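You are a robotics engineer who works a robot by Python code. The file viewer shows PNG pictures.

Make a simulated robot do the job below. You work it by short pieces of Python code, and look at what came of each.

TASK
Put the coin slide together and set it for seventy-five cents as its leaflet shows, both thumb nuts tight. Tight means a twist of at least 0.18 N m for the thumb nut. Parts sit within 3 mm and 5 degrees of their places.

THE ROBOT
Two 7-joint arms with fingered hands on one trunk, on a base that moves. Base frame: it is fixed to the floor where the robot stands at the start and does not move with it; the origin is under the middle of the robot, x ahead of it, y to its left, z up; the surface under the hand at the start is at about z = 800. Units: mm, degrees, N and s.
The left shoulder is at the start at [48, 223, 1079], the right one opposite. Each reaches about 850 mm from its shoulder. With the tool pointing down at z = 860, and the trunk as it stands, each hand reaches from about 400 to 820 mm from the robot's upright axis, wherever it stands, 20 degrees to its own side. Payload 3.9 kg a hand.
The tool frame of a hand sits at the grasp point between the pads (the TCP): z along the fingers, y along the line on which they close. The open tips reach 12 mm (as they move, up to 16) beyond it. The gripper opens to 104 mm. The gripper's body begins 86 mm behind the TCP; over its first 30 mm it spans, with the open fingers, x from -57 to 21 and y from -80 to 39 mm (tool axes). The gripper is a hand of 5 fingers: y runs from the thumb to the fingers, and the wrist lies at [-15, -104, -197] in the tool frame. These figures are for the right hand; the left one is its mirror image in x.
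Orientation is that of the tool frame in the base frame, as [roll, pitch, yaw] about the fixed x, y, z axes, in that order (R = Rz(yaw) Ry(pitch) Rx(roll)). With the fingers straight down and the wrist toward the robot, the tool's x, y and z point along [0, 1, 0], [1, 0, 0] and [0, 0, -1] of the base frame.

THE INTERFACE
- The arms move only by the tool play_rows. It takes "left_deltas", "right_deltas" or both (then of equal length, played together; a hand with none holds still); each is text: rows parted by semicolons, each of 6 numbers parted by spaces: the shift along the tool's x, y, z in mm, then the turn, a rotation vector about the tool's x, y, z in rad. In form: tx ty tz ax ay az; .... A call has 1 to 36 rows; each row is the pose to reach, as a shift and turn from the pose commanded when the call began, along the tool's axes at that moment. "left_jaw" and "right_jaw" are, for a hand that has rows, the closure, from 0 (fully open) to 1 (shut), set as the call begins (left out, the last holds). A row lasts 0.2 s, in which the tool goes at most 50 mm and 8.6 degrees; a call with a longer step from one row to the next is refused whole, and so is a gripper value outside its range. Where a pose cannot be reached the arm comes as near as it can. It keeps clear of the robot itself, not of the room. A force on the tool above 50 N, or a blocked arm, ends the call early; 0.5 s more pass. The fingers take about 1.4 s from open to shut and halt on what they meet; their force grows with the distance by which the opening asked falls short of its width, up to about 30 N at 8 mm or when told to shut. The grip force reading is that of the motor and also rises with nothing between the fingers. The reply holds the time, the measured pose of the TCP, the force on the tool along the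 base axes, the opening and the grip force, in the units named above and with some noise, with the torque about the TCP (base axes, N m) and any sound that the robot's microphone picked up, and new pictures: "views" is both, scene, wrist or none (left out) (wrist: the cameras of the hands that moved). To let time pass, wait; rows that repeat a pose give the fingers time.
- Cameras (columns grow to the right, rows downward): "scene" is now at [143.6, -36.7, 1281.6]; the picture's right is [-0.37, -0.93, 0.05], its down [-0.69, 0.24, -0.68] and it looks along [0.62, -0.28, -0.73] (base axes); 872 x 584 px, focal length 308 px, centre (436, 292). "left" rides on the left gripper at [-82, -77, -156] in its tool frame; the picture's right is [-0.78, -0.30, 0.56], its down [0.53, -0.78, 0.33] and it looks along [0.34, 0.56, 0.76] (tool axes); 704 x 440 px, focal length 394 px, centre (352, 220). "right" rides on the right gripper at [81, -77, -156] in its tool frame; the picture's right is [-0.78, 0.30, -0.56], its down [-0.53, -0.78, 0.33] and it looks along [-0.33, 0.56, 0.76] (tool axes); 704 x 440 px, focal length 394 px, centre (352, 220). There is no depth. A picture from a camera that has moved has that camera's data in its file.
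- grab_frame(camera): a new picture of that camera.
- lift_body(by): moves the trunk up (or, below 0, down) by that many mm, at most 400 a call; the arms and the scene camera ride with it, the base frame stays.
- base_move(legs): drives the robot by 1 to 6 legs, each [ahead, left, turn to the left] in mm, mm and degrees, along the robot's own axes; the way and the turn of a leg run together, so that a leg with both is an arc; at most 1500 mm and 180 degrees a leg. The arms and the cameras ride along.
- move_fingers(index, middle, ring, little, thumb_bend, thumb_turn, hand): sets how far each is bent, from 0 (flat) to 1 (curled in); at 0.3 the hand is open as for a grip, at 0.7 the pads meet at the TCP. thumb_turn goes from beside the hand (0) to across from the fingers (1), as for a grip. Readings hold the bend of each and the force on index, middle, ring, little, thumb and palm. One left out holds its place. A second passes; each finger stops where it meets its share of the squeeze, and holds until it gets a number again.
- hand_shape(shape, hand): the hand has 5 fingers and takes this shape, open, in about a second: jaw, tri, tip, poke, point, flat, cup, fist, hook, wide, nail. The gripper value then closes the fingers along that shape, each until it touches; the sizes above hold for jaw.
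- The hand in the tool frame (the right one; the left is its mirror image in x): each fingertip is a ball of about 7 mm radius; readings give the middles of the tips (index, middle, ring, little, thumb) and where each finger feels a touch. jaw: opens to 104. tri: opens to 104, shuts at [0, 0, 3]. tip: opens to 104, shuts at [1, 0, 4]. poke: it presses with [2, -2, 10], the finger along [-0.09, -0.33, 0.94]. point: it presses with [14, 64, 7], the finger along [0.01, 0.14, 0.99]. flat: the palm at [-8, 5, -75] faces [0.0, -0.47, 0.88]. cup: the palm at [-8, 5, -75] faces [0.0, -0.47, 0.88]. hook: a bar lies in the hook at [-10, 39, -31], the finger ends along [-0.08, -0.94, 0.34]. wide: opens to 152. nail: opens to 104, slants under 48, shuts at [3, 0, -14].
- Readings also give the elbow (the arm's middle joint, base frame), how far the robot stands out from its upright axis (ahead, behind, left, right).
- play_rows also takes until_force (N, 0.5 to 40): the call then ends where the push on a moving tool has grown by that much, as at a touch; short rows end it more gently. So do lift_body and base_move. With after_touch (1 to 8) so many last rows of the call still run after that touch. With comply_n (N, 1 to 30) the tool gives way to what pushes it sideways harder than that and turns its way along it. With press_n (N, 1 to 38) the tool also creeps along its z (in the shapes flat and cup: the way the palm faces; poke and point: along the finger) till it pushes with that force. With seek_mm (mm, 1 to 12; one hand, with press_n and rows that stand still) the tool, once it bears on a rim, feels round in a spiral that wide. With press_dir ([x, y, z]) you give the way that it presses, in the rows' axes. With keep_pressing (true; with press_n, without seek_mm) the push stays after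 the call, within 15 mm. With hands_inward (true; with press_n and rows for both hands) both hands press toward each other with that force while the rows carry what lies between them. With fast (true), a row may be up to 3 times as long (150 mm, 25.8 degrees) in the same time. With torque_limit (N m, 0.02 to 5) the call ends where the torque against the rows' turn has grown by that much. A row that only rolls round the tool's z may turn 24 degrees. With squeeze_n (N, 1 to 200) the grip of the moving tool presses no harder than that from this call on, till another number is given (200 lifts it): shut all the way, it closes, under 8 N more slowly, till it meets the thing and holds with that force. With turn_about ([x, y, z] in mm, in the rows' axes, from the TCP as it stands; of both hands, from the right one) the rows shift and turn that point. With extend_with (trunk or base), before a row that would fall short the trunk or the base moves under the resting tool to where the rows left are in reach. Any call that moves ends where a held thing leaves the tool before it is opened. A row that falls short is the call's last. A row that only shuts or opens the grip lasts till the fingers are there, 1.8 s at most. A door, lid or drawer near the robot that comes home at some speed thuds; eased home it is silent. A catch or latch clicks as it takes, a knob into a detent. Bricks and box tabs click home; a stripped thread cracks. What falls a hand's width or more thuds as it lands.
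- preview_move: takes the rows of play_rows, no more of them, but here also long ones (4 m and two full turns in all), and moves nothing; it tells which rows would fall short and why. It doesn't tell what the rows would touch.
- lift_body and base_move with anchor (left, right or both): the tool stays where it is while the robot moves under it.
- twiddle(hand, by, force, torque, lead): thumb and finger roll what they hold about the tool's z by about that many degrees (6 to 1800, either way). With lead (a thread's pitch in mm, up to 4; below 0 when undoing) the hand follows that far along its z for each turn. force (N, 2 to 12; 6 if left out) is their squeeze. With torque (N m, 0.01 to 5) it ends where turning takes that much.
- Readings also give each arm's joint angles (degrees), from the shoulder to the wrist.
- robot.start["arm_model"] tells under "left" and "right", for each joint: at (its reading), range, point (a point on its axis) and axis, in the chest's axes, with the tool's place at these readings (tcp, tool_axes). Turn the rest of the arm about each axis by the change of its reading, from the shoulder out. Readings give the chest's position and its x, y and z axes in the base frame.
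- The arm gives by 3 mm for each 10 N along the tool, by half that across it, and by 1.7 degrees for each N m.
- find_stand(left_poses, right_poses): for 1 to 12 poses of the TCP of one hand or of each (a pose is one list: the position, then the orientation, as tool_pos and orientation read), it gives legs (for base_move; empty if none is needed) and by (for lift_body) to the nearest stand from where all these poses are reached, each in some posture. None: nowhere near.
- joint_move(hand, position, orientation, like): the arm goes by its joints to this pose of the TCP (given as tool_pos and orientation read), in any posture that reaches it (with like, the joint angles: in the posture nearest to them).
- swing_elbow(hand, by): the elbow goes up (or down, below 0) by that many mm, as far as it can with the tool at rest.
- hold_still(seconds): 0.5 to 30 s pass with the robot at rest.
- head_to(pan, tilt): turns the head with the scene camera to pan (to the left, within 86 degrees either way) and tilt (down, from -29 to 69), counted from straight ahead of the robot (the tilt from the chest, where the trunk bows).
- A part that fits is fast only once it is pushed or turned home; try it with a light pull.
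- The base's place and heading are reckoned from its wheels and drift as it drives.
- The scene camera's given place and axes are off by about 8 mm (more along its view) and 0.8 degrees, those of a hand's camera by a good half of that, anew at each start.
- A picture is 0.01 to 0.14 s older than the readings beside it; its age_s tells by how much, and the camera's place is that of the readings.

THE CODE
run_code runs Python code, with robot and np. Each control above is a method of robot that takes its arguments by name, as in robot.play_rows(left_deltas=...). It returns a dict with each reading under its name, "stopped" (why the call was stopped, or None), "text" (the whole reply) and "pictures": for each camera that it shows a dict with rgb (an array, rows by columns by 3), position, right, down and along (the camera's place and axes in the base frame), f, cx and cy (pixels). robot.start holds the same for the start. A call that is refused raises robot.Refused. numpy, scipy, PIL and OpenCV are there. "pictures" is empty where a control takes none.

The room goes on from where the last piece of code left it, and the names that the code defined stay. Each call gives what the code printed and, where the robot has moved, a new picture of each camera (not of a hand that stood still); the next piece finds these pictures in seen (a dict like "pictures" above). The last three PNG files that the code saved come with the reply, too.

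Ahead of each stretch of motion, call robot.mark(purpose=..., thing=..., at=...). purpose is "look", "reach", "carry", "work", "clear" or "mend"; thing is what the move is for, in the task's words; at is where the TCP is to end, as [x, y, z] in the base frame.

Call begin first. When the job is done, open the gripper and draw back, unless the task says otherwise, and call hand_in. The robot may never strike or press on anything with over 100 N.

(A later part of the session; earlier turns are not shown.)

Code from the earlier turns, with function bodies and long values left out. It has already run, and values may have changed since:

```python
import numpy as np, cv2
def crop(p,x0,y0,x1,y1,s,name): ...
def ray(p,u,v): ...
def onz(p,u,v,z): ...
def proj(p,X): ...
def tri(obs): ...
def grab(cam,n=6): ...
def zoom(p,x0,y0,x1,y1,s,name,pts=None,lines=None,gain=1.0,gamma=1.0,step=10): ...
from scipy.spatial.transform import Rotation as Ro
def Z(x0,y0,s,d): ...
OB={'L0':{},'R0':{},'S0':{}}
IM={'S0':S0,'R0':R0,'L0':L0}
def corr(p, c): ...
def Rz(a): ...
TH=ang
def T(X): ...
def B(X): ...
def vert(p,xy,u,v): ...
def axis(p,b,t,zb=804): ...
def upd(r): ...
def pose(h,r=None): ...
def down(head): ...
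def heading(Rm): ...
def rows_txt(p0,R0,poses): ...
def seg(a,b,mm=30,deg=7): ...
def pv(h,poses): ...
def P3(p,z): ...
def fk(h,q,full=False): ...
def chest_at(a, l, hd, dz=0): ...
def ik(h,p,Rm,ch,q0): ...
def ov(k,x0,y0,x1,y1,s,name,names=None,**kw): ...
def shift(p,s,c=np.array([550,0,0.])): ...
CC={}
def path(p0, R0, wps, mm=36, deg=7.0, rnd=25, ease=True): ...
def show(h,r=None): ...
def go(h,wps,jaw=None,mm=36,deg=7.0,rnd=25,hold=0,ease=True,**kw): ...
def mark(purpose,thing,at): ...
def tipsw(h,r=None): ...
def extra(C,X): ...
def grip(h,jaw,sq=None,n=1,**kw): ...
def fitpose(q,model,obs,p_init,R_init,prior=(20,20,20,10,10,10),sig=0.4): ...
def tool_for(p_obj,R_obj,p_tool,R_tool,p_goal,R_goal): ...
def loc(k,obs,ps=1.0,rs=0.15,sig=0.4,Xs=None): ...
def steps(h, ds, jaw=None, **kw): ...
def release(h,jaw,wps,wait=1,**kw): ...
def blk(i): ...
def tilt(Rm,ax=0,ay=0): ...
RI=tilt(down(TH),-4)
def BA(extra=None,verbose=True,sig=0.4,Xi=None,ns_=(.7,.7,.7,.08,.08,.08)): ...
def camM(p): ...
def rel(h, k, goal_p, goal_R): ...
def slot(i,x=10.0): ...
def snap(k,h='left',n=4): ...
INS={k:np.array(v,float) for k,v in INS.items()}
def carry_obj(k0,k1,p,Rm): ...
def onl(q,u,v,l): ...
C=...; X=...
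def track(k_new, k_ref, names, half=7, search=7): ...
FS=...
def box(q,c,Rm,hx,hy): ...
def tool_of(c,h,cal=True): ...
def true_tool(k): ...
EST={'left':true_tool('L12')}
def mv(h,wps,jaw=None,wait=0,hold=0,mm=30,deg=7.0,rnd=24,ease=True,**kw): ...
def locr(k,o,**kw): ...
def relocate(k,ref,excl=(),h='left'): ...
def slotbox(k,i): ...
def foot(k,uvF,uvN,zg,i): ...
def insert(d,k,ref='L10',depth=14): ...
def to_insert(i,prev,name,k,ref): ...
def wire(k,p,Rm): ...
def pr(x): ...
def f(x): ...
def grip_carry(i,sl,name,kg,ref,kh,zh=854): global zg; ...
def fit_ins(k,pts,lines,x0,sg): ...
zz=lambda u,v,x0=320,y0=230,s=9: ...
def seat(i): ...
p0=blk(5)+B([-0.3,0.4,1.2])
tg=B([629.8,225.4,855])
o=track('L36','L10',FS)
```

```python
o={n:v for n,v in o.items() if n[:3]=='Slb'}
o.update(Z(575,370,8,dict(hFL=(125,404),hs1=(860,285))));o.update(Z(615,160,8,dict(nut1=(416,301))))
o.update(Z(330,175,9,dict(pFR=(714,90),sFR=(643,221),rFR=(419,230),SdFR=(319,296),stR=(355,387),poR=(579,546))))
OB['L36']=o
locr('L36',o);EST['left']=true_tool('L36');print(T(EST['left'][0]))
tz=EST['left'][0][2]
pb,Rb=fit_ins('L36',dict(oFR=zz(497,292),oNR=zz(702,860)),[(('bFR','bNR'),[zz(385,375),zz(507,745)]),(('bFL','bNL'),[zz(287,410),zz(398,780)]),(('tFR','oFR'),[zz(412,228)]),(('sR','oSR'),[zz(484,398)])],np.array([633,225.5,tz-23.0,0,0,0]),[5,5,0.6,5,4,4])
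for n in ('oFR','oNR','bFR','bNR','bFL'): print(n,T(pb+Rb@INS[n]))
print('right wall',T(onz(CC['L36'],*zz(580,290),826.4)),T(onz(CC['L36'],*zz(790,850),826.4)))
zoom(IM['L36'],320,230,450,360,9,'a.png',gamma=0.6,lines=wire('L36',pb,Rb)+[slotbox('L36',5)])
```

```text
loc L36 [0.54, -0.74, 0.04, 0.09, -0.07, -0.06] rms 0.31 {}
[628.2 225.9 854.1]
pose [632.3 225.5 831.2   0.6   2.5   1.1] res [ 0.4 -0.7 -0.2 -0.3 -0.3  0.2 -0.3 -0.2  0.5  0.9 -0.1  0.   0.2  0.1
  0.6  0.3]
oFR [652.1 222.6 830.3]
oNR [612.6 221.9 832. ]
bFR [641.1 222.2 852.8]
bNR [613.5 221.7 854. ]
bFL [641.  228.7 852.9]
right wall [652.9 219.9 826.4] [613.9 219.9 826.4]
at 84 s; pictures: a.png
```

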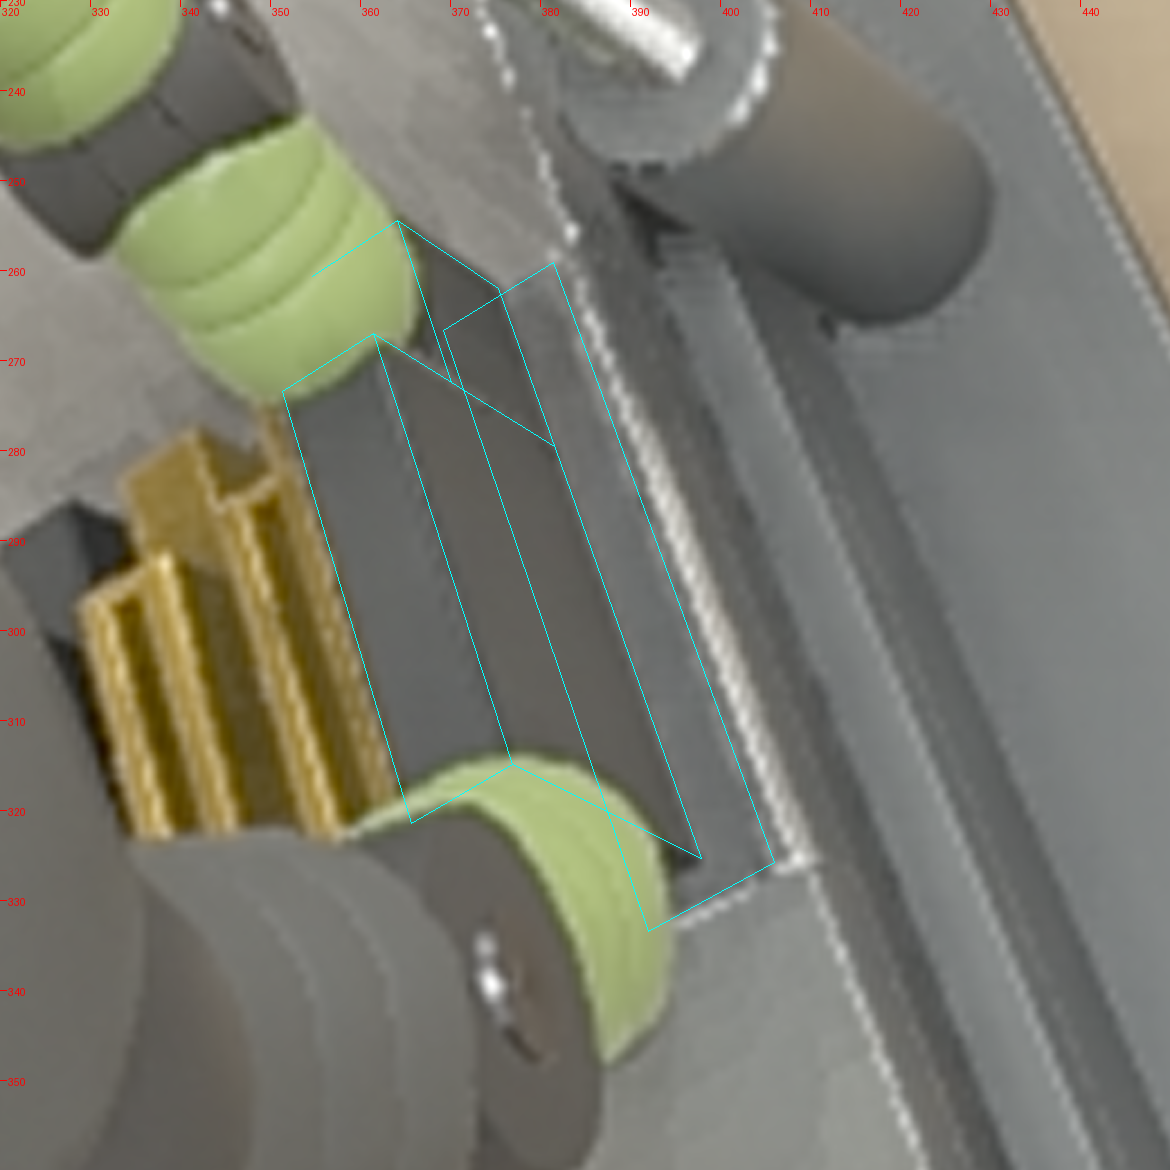

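```python
pt,Rt=tool_for(pb,Rb,*EST['left'],B([634.8,225.4,829.8]),Rz(TH)@Ro.from_euler('y',1.0,degrees=True).as_matrix())
mv('left',[(pt,Rt)],mm=6,hold=1)
snap('L37');o=track('L37','L36',list(OB['L36']));locr('L37',o);EST['left']=true_tool('L37');print(list(o),T(EST['left'][0]))
pb2,Rb2=carry_obj('L36','L37',pb,Rb);print(T(pb2),Ro.from_matrix(Rz(-TH)@Rb2).as_euler('xyz',degrees=True))
d=np.array([634.7,225.4])-T(pb2)[:2];print(d)
zoom(IM['L37'],320,230,450,360,9,'a.png',gamma=0.6,lines=wire('L37',pb2,Rb2)+[slotbox('L37',5)])
```

```text
t 84.5 stopped None | T [629.5 225.6 854.2] head -1.06 rp [174.6, 0.6] F [-0.3 -0.3  0. ] Tq [0.02, -0.0, -0.02] w 21.6 gf 3.9
   ff [4.7, 0.0, 0.0, 0.0, 4.4, 0.0] bend [0.61, 0.98, 1.0, 1.0, 0.61, 1.0] tips [[-0.2, 17.7, 3.8], [9.3, -2.7, -54.9], [24.7, -5.3, -63.3], [36.9, -6.8, -68.1], [-0.4, -21.2, 3.4]] q [82.8, 46.9, -78.8, 110.3, 43.0, -73.4, 65.6]
    ['left_touch: [[0.2, 13.5, 5.4], -, -, -, [-0.3, -14.9, 3.7]]', "left joints allow a turn about the tool's z of: [210.0, -120.0]"]
loc L37 [1.2, -0.16, 1.05, 0.03, -0.03, 0.04] rms 0.48 {'SdFR': [0.5, 1.3], 'poR': [-1.1, -0.1]}
['Slb1', 'Slb2', 'Slb3', 'hFL', 'nut1', 'pFR', 'sFR', 'rFR', 'SdFR', 'stR', 'poR'] [629.9 226.3 853.1]
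[634.5 225.6 830.3] [0.1 1.2 0.1]
[ 0.2 -0.2]
at 84 s; pictures: scene, a.png
```

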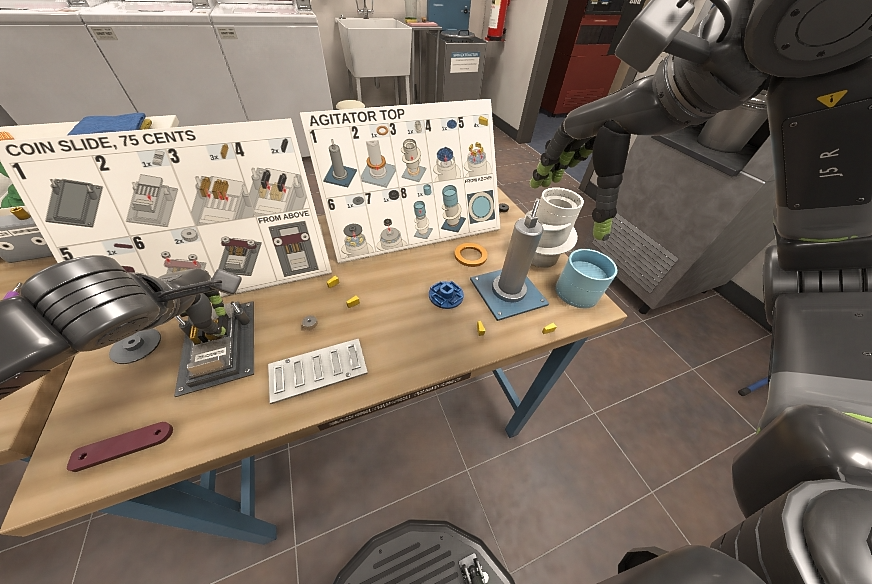

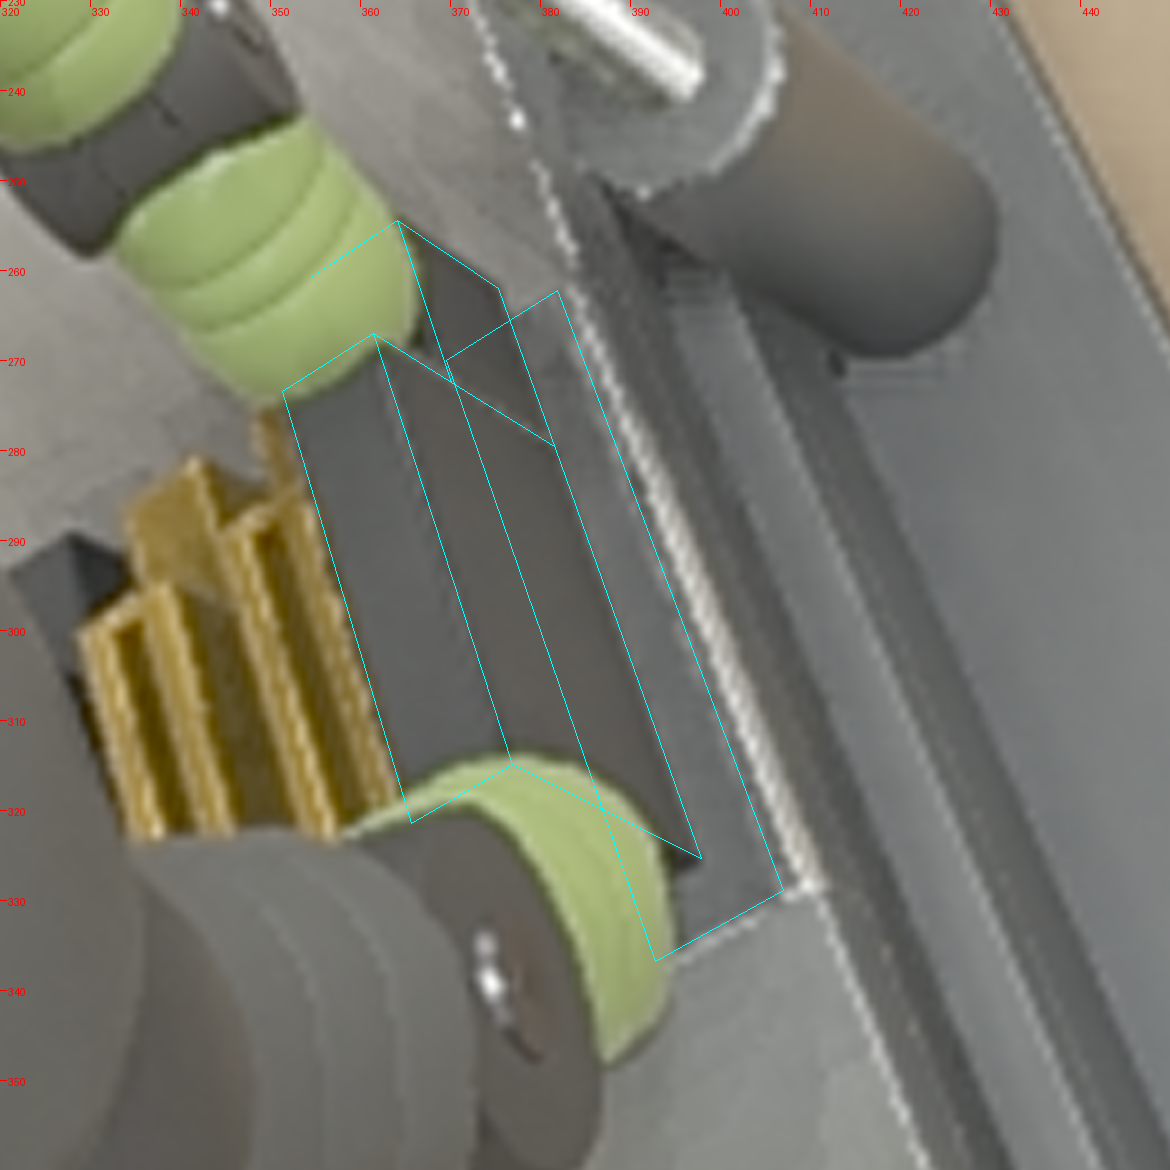

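```python
r=steps('left',[(0.3,-0.2,-z) for z in (1.5,3,4.5,6,7.5,9,10)],until_force=2.5)
snap('L38');o=track('L38','L36',list(OB['L36']));locr('L38',o);EST['left']=true_tool('L38');print(list(o),T(EST['left'][0]))
pb2,Rb2=carry_obj('L36','L38',pb,Rb);print(T(pb2),Ro.from_matrix(Rz(-TH)@Rb2).as_euler('xyz',degrees=True))
zoom(IM['L38'],320,230,450,360,9,'a.png',gamma=0.6,lines=wire('L38',pb2,Rb2))
```

```text
t 86.0 stopped stopped in row 5 (left hand): the force on the tool changed by as much as was asked; the commanded pose now lies on the row's line, as far along as the tool got | T [631.4 224.8 848.9] head -1.06 rp [174.6, 0.6] F [-0.4  0.4  0. ] Tq [0.01, -0.04, 0.03] w 21.9 gf 3.9
   ff [5.5, 0.0, 0.1, 0.1, 4.5, 0.0] bend [0.61, 0.98, 1.0, 1.0, 0.61, 1.0] tips [[0.4, 17.0, 4.2], [9.3, -2.7, -54.9], [24.7, -5.3, -63.3], [36.9, -6.8, -68.1], [-0.4, -21.2, 3.4]] q [82.3, 46.7, -78.8, 109.9, 42.5, -73.0, 65.7]
    ['left_touch: [[-1.3, 13.7, 6.6], -, -, -, [0.6, -16.4, 4.0]]', "left joints allow a turn about the tool's z of: [210.0, -120.0]", "stopped in row 5 (left hand): the force on the tool changed by as much as was asked; the commanded pose now lies on the row's line, as far along as the tool got"]
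loc L38 [1.24, -0.53, -1.14, 0.01, -0.06, -0.07] rms 0.35 {}
['Slb1', 'Slb2', 'Slb3', 'nut1', 'pFR', 'sFR', 'rFR', 'stR', 'poR'] [631.1 225.3 849. ]
[635.7 224.7 826.3] [0.1 1.  0.1]
at 86 s; pictures: scene, left, a.png
```

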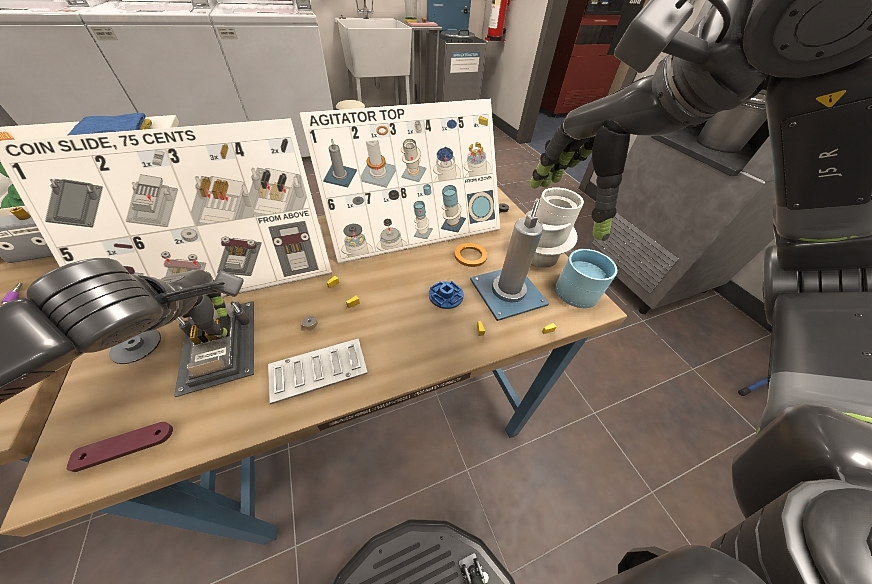

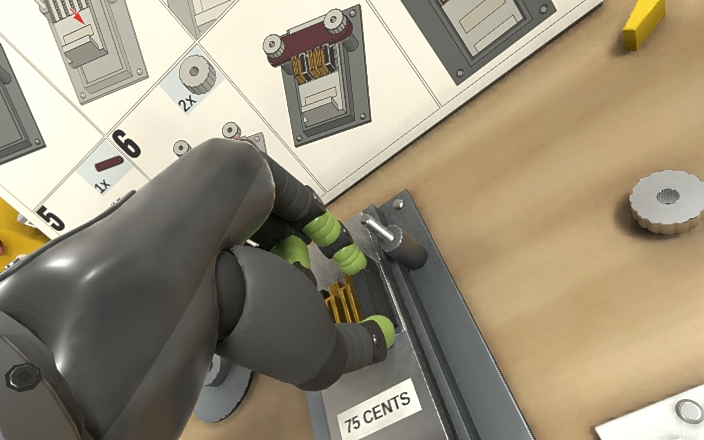

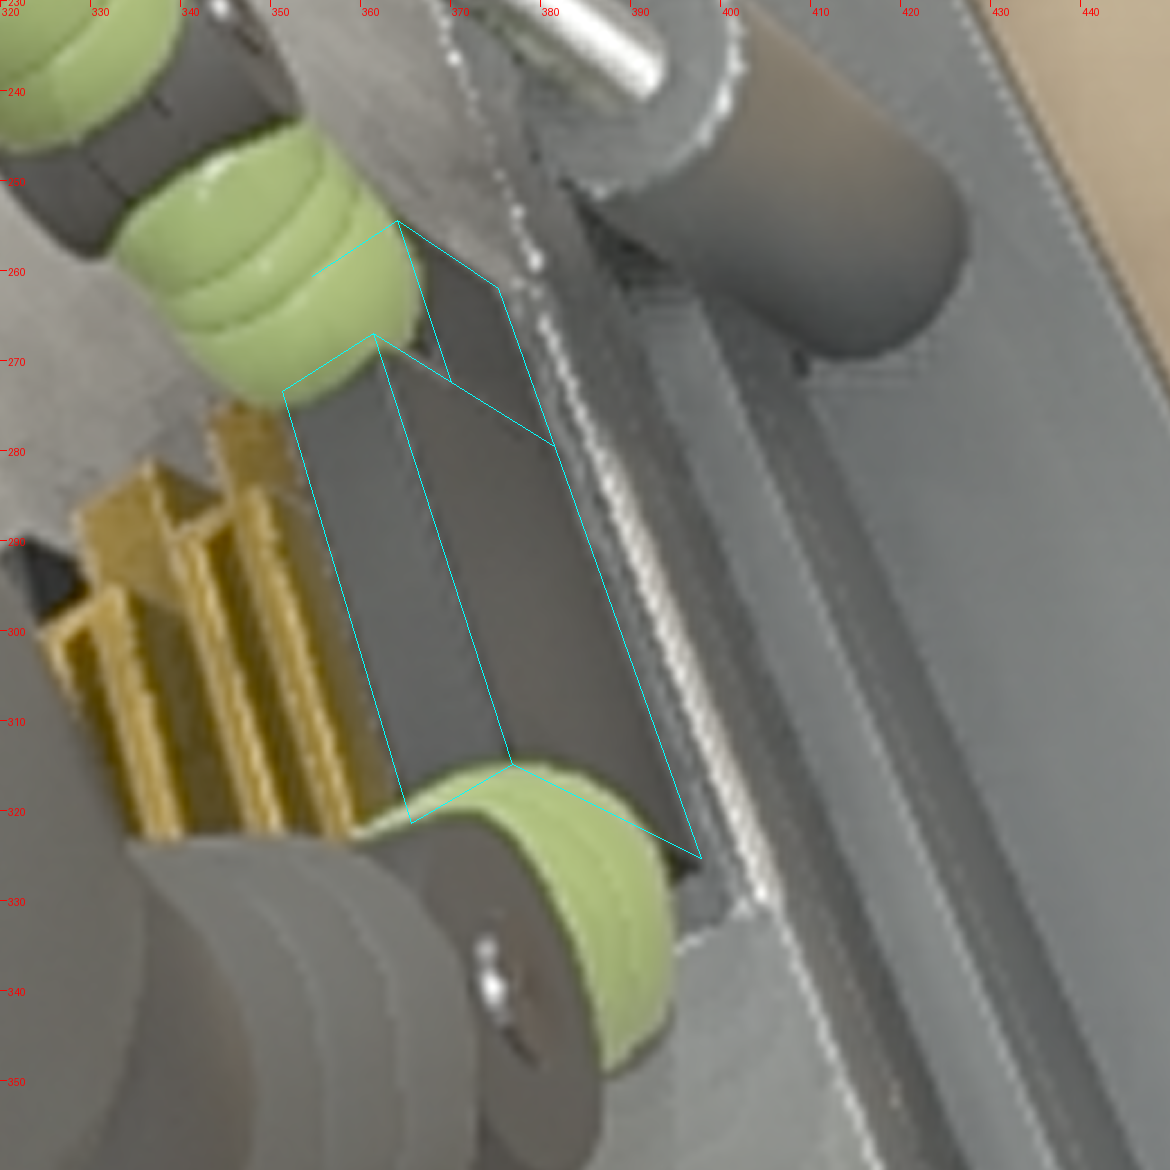

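```python
r=steps('left',[(-1.3,0.7,0.6),(-1.3,0.7,0.3)]+[(-1.3,0.7,-z) for z in (1,2.5,4,5.5,6.5)],until_force=2.5)
snap('L39');o=track('L39','L36',list(OB['L36']));locr('L39',o);EST['left']=true_tool('L39');print(list(o),T(EST['left'][0]))
pb2,Rb2=carry_obj('L36','L39',pb,Rb);print(T(pb2),Ro.from_matrix(Rz(-TH)@Rb2).as_euler('xyz',degrees=True))
zoom(IM['L39'],320,230,450,360,9,'a.png',gamma=0.6,lines=wire('L39',pb2,Rb2))
```

```text
t 87.8 stopped stopped in row 6 (left hand): the force on the tool changed by as much as was asked; the commanded pose now lies on the row's line, as far along as the tool got | T [629.4 225.5 847.6] head -1.06 rp [174.7, 0.6] F [-1.1  0.4 -0.5] Tq [-0.03, 0.01, 0.0] w 21.9 gf 4.4
   ff [4.2, 0.0, 0.1, 0.1, 4.8, 0.1] bend [0.62, 0.98, 1.0, 1.0, 0.61, 1.0] tips [[0.4, 17.0, 4.2], [9.3, -2.7, -54.9], [24.7, -5.3, -63.3], [36.9, -6.8, -68.1], [-0.9, -22.7, 3.3]] q [82.0, 46.9, -78.7, 110.1, 42.4, -73.0, 65.6]
    ['left_touch: [[-0.5, 11.7, 5.0], -, -, -, [-1.1, -16.7, 4.4]]', "left joints allow a turn about the tool's z of: [210.0, -120.0]", "stopped in row 6 (left hand): the force on the tool changed by as much as was asked; the commanded pose now lies on the row's line, as far along as the tool got"]
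loc L39 [-0.18, 0.5, 0.04, -0.02, -0.06, -0.1] rms 0.6 {'SdFR': [0.4, 2.2]}
loc L39 [-0.11, 0.54, -0.11, 0.01, -0.08, -0.09] rms 0.35 {}
['Slb1', 'Slb2', 'Slb3', 'hFL', 'pFR', 'sFR', 'rFR', 'SdFR', 'stR', 'poR'] [629.7 226.4 847.6]
[634.3 225.8 824.8] [0.2 1.1 0.1]
at 88 s; pictures: scene, a.png
```

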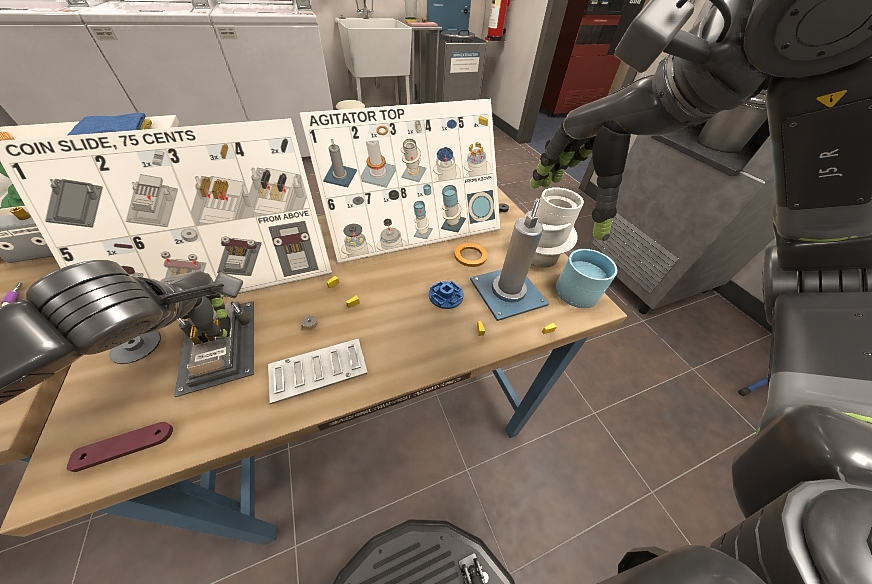

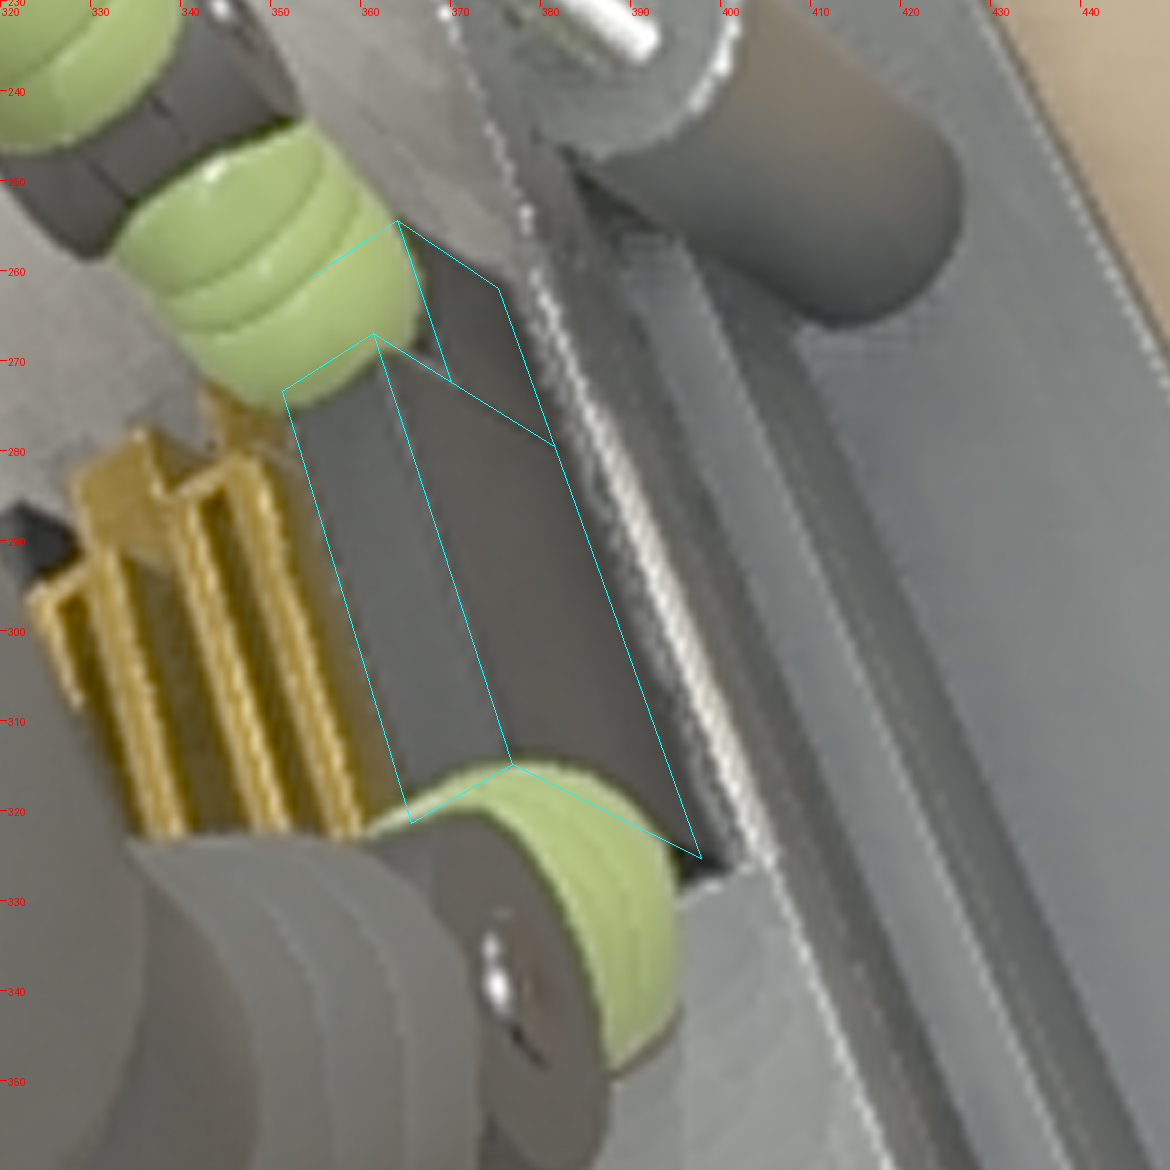

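```python
snap('L39',n=10);locr('L39',o)
zoom(IM['L39'],345,245,415,340,13,'a.png',gamma=0.55)
tz=EST['left'][0][2]
pb,Rb=fit_ins('L39',dict(oNR=zz(727,868)),[(('bFR','bNR'),[zz(388,380),zz(513,755)]),(('bFL','bNL'),[zz(288,415),zz(405,790)]),(('tFR','oFR'),[zz(420,235),zz(490,278)]),(('oFR','oNR'),[zz(520,320),zz(640,640)])],np.array([633.5,225.5,tz-22.9,0,0,0]),[5,5,0.6,5,4,4])
for n in ('oFR','oNR','bFR','bNR','bFL'): print(n,T(pb+Rb@INS[n]))
S2=grab('scene');zoom(S2,185,300,255,365,14,'c.png',gamma=0.6)
```

```text
loc L39 [-0.18, 0.5, 0.04, -0.02, -0.06, -0.1] rms 0.6 {'SdFR': [0.4, 2.2]}
loc L39 [-0.11, 0.54, -0.11, 0.01, -0.08, -0.09] rms 0.35 {}
pose [633.5 224.8 824.9  -2.7  -0.9  -0.1] res [-0.5 -0.   0.4  0.1 -0.4 -0.6  0.7 -0.3 -0.3 -0.   0.  -0.1  0.3 -0.5
 -0.2 -0. ]
oFR [653.3 221.5 825.3]
oNR [613.7 221.5 824.7]
bFR [641.  222.5 847.1]
bNR [613.4 222.6 846.7]
bFL [641.  229.  846.8]
at 88 s; pictures: a.png, c.png
```

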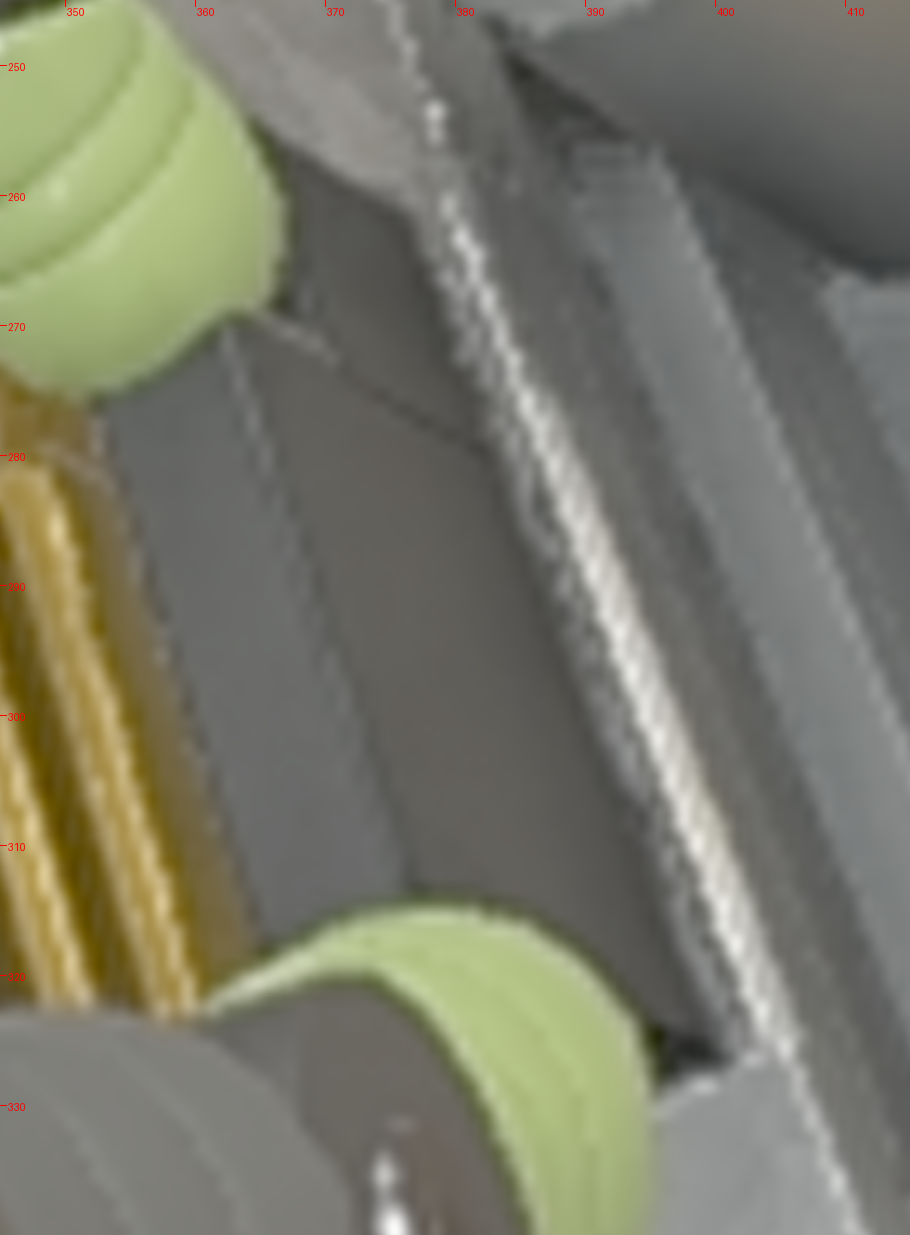

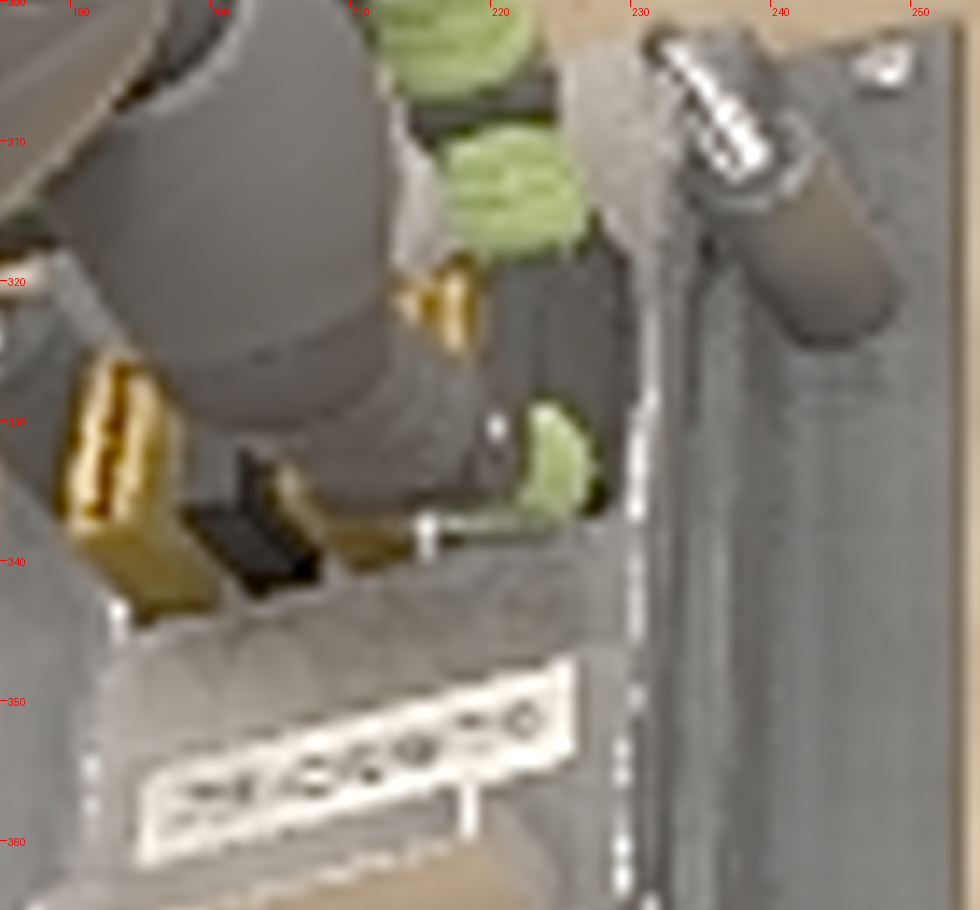

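```python
r=steps('left',[(0.7,0.2,0)])
mark('clear','black blank 2',P3(EST['left'][0],885))
r=grip('left',0.63)
snap('L40');o=track('L40','L36',list(OB['L36']));locr('L40',o);EST['left']=true_tool('L40');print(list(o),T(EST['left'][0]))
zoom(IM['L40'],310,230,440,360,9,'a.png',gamma=0.6,lines=wire('L40',*seat(5))[:4]+wire('L40',*seat(4))[:4]+wire('L40',*seat(3))[:4])
zoom(IM['L40'],310,230,440,360,9,'b.png',gamma=0.6)
```

```text
t 88.0 stopped None | T [629.5 225.6 847.8] head -1.06 rp [174.7, 0.6] F [-0.6 -0.4 -0.1] Tq [-0.03, -0.0, 0.01] w 21.9 gf 3.8
   ff [4.1, 0.0, 0.0, 0.0, 5.0, 0.0] bend [0.62, 0.98, 1.0, 1.0, 0.61, 1.0] tips [[0.4, 17.0, 4.2], [9.3, -2.7, -54.9], [24.7, -5.3, -63.3], [36.9, -6.8, -68.1], [-0.9, -22.7, 3.3]] q [82.0, 46.9, -78.7, 110.1, 42.4, -73.0, 65.6]
    ['left_touch: [[1.1, 11.3, 3.8], -, -, -, [-1.7, -16.6, 4.0]]', "left joints allow a turn about the tool's z of: [210.0, -120.0]"]
t 89.8 stopped None | T [629.6 227.1 848. ] head -1.06 rp [174.6, 0.6] F [-0.1 -0.7 -0.2] Tq [-0.0, -0.02, 0.01] w 37.6 gf 0.0
   ff [0.1, 0.1, 0.0, 0.1, 0.0, 0.1] bend [0.55, 0.93, 0.95, 0.97, 0.57, 1.0] tips [[0.0, 26.4, 3.6], [9.1, -4.3, -48.7], [24.6, -6.9, -55.8], [36.4, -6.7, -63.0], [-0.4, -28.0, 4.2]] q [81.8, 46.9, -78.7, 109.9, 42.2, -72.8, 65.6]
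    ['left_mean force: [-0.21, 0.21, -0.29]', 'right_mean force: [0.06, -0.05, -0.22]', "left joints allow a turn about the tool's z of: [210.0, -120.0]"]
loc L40 [1.01, 0.41, -0.99, -0.14, -0.01, -0.18] rms 0.32 {}
['Slb1', 'Slb2', 'Slb3', 'pFR', 'sFR', 'rFR', 'stR', 'poR'] [630.6 226.8 846.8]
at 90 s; pictures: scene, left, a.png, b.png
```

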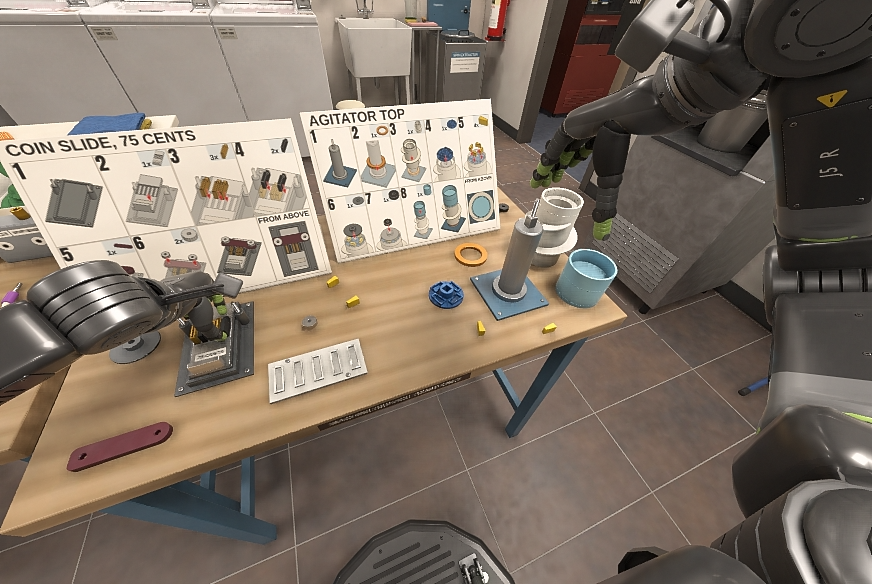

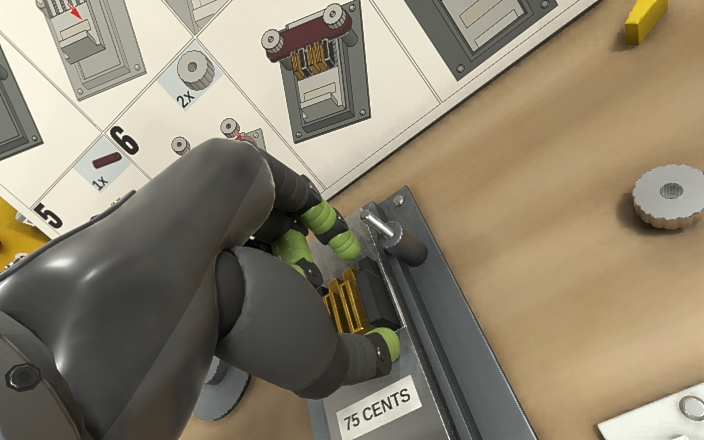

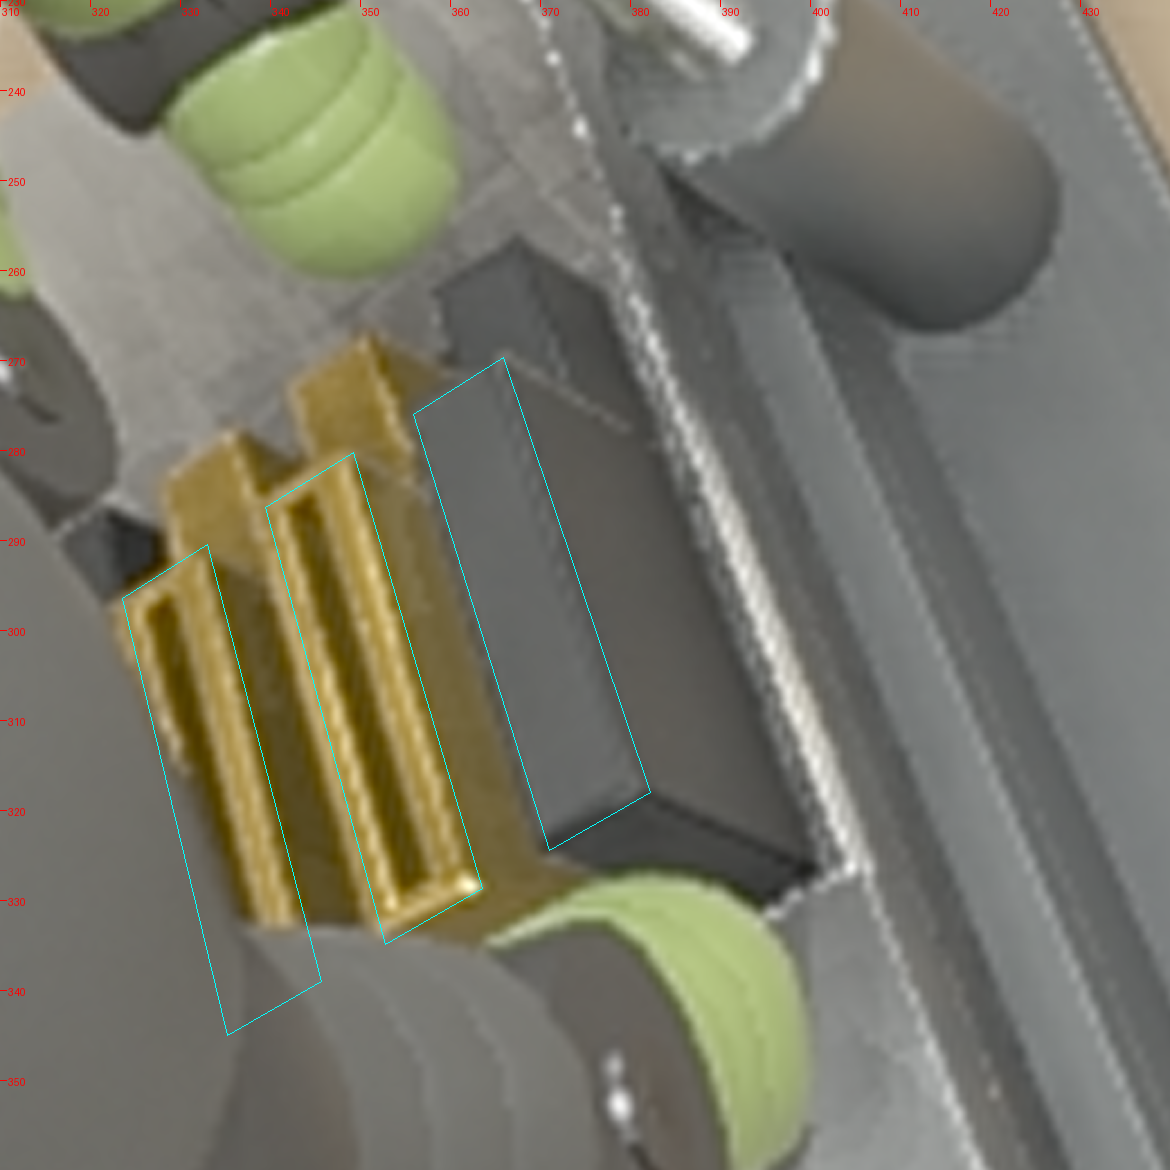

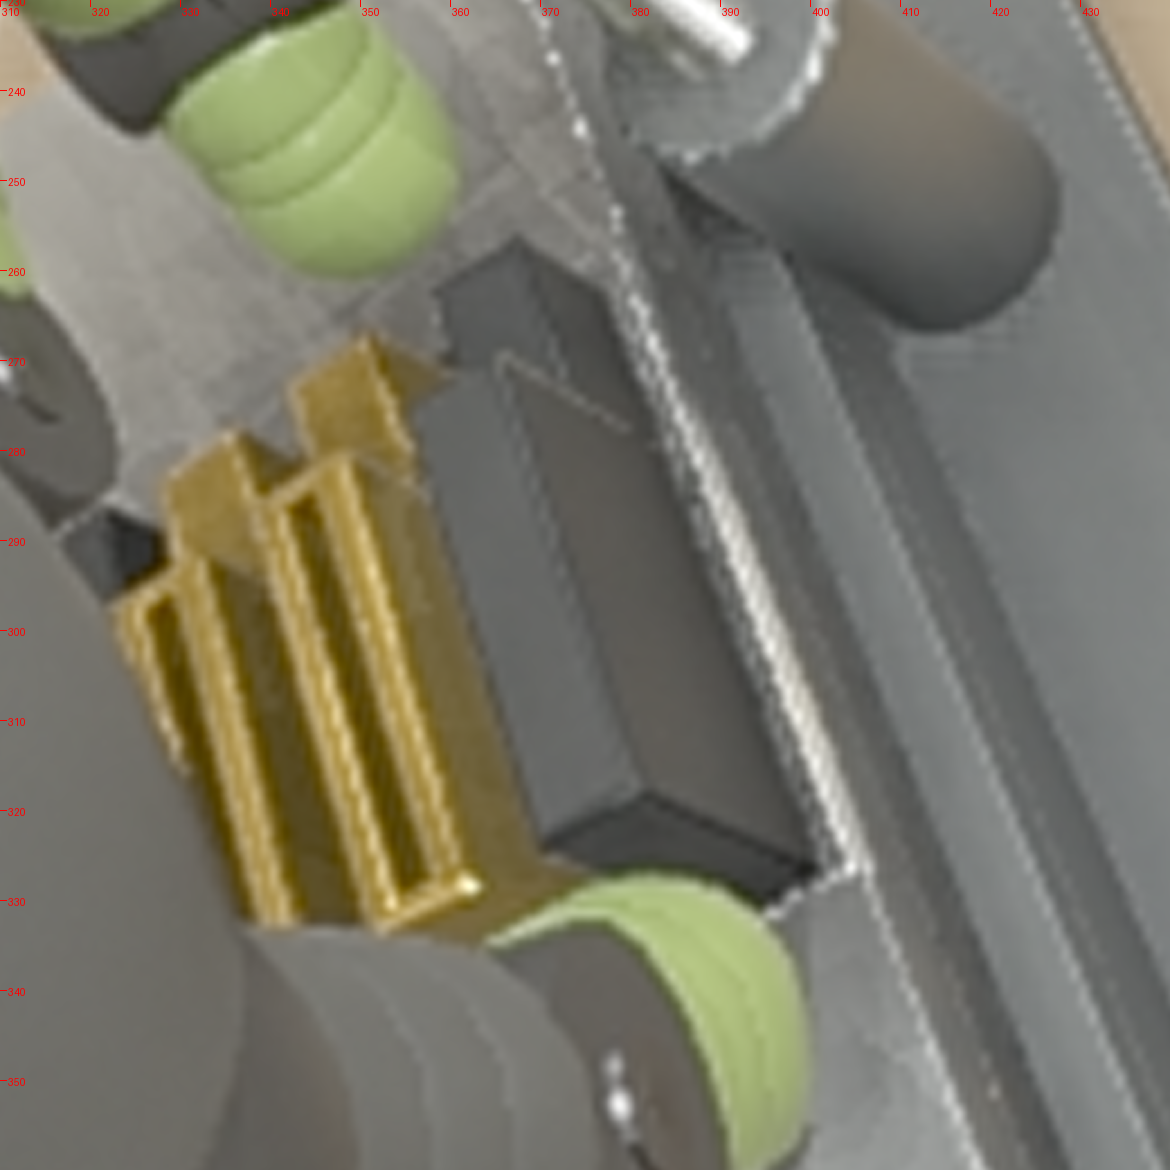

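```python
p0,R0_=EST['left']
mv('left',[(P3(p0,875),RI),(B([612,262,895]),down(TH))],mm=28)
snap('L41');o=track('L41','L10',FS);locr('L41',o);EST['left']=true_tool('L41');OB['L41']=o
vb=X['brL']-X['brR'];bh=np.degrees(np.arctan2(vb[1],vb[0]))-90;bc=(X['brL']+X['brR'])/2;ub=vb/np.linalg.norm(vb);print(T(bc),bh-TH,np.linalg.norm(vb))
gb=bc+33*ub
mark('reach','bridge',P3(gb,813))
r=upd(robot.hand_shape(shape='tri',hand='left'))
print(pv('left',[(P3(gb,860),down(bh)),(P3(gb,811),down(bh))]))
mv('left',[(P3(gb,880),down(bh)),(P3(gb,835),down(bh))],jaw=0.55,mm=32)
snap('L42');zoom(IM['L42'],280,150,600,420,4,'a.png',gamma=0.7,pts=proj(corr(IM['L42'],C['left']),np.array([X['brL'],X['brR']])))
zoom(IM['L41'],350,210,530,390,7,'b.png',gamma=0.7,lines=sum([wire('L41',*seat(i))[:4] for i in range(1,6)],[]))
```

```text
t 91.0 stopped None | T [611.9 262.3 895.5] head -0.31 rp [179.8, -0.2] F [ 0.2 -0.1  1.1] Tq [-0.01, -0.0, -0.01] w 37.6 gf 0.0
   ff [0.0, 0.0, 0.0, 0.0, 0.0, 0.0] bend [0.55, 0.93, 0.95, 0.96, 0.57, 1.0] tips [[0.0, 26.4, 3.6], [9.1, -4.3, -48.7], [24.6, -6.9, -55.8], [36.8, -7.6, -62.0], [-0.4, -28.0, 4.2]] q [87.0, 51.6, -74.3, 111.2, 55.1, -79.3, 58.5]
    ["left joints allow a turn about the tool's z of: [200.0, -140.0]"]
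loc L41 [0.03, 0.42, 0.05, -0.05, -0.01, -0.13] rms 2.21 {'F23': [-4.8, 5.6], 'F34': [-5.5, 6.3], 'stR': [-0.2, -1.1]}
loc L41 [0.04, 0.4, 0.07, -0.03, 0.01, -0.1] rms 1.57 {'F23': [-4.9, 5.7]}
loc L41 [0.05, 0.42, 0.13, -0.0, 0.03, -0.06] rms 0.32 {}
[484.9 354.8 810.5] 1.1450400500718025 84.38179957632413
every row is in reach
left fingertips at the last pose, as now bent (base frame): [[650.0, 123.0, 808.0], [655.0, 139.0, 807.0], [604.0, 178.0, 867.0], [608.0, 189.0, 873.0], [546.0, 176.0, 809.0]]
t 94.1 stopped None | T [485.5 386.2 835.2] head 1.19 rp [-179.8, -0.2] F [ 0.4 -0.2 -0.6] Tq [-0.0, -0.01, -0.02] w 46.1 gf 0.1
   ff [0.0, 0.0, 0.1, 0.1, 0.0, 0.1] bend [0.52, 0.52, 0.95, 0.96, 0.52, 1.0] tips [[-9.4, 30.6, 3.6], [8.3, 29.5, 3.3], [25.2, -6.6, -55.3], [36.7, -8.2, -61.9], [0.4, -30.3, 3.6]] q [73.1, 85.7, -75.2, 131.7, 51.9, -61.1, 56.7]
    ["left joints allow a turn about the tool's z of: [220.0, -110.0]"]
at 94 s; pictures: scene, left, a.png, b.png
```

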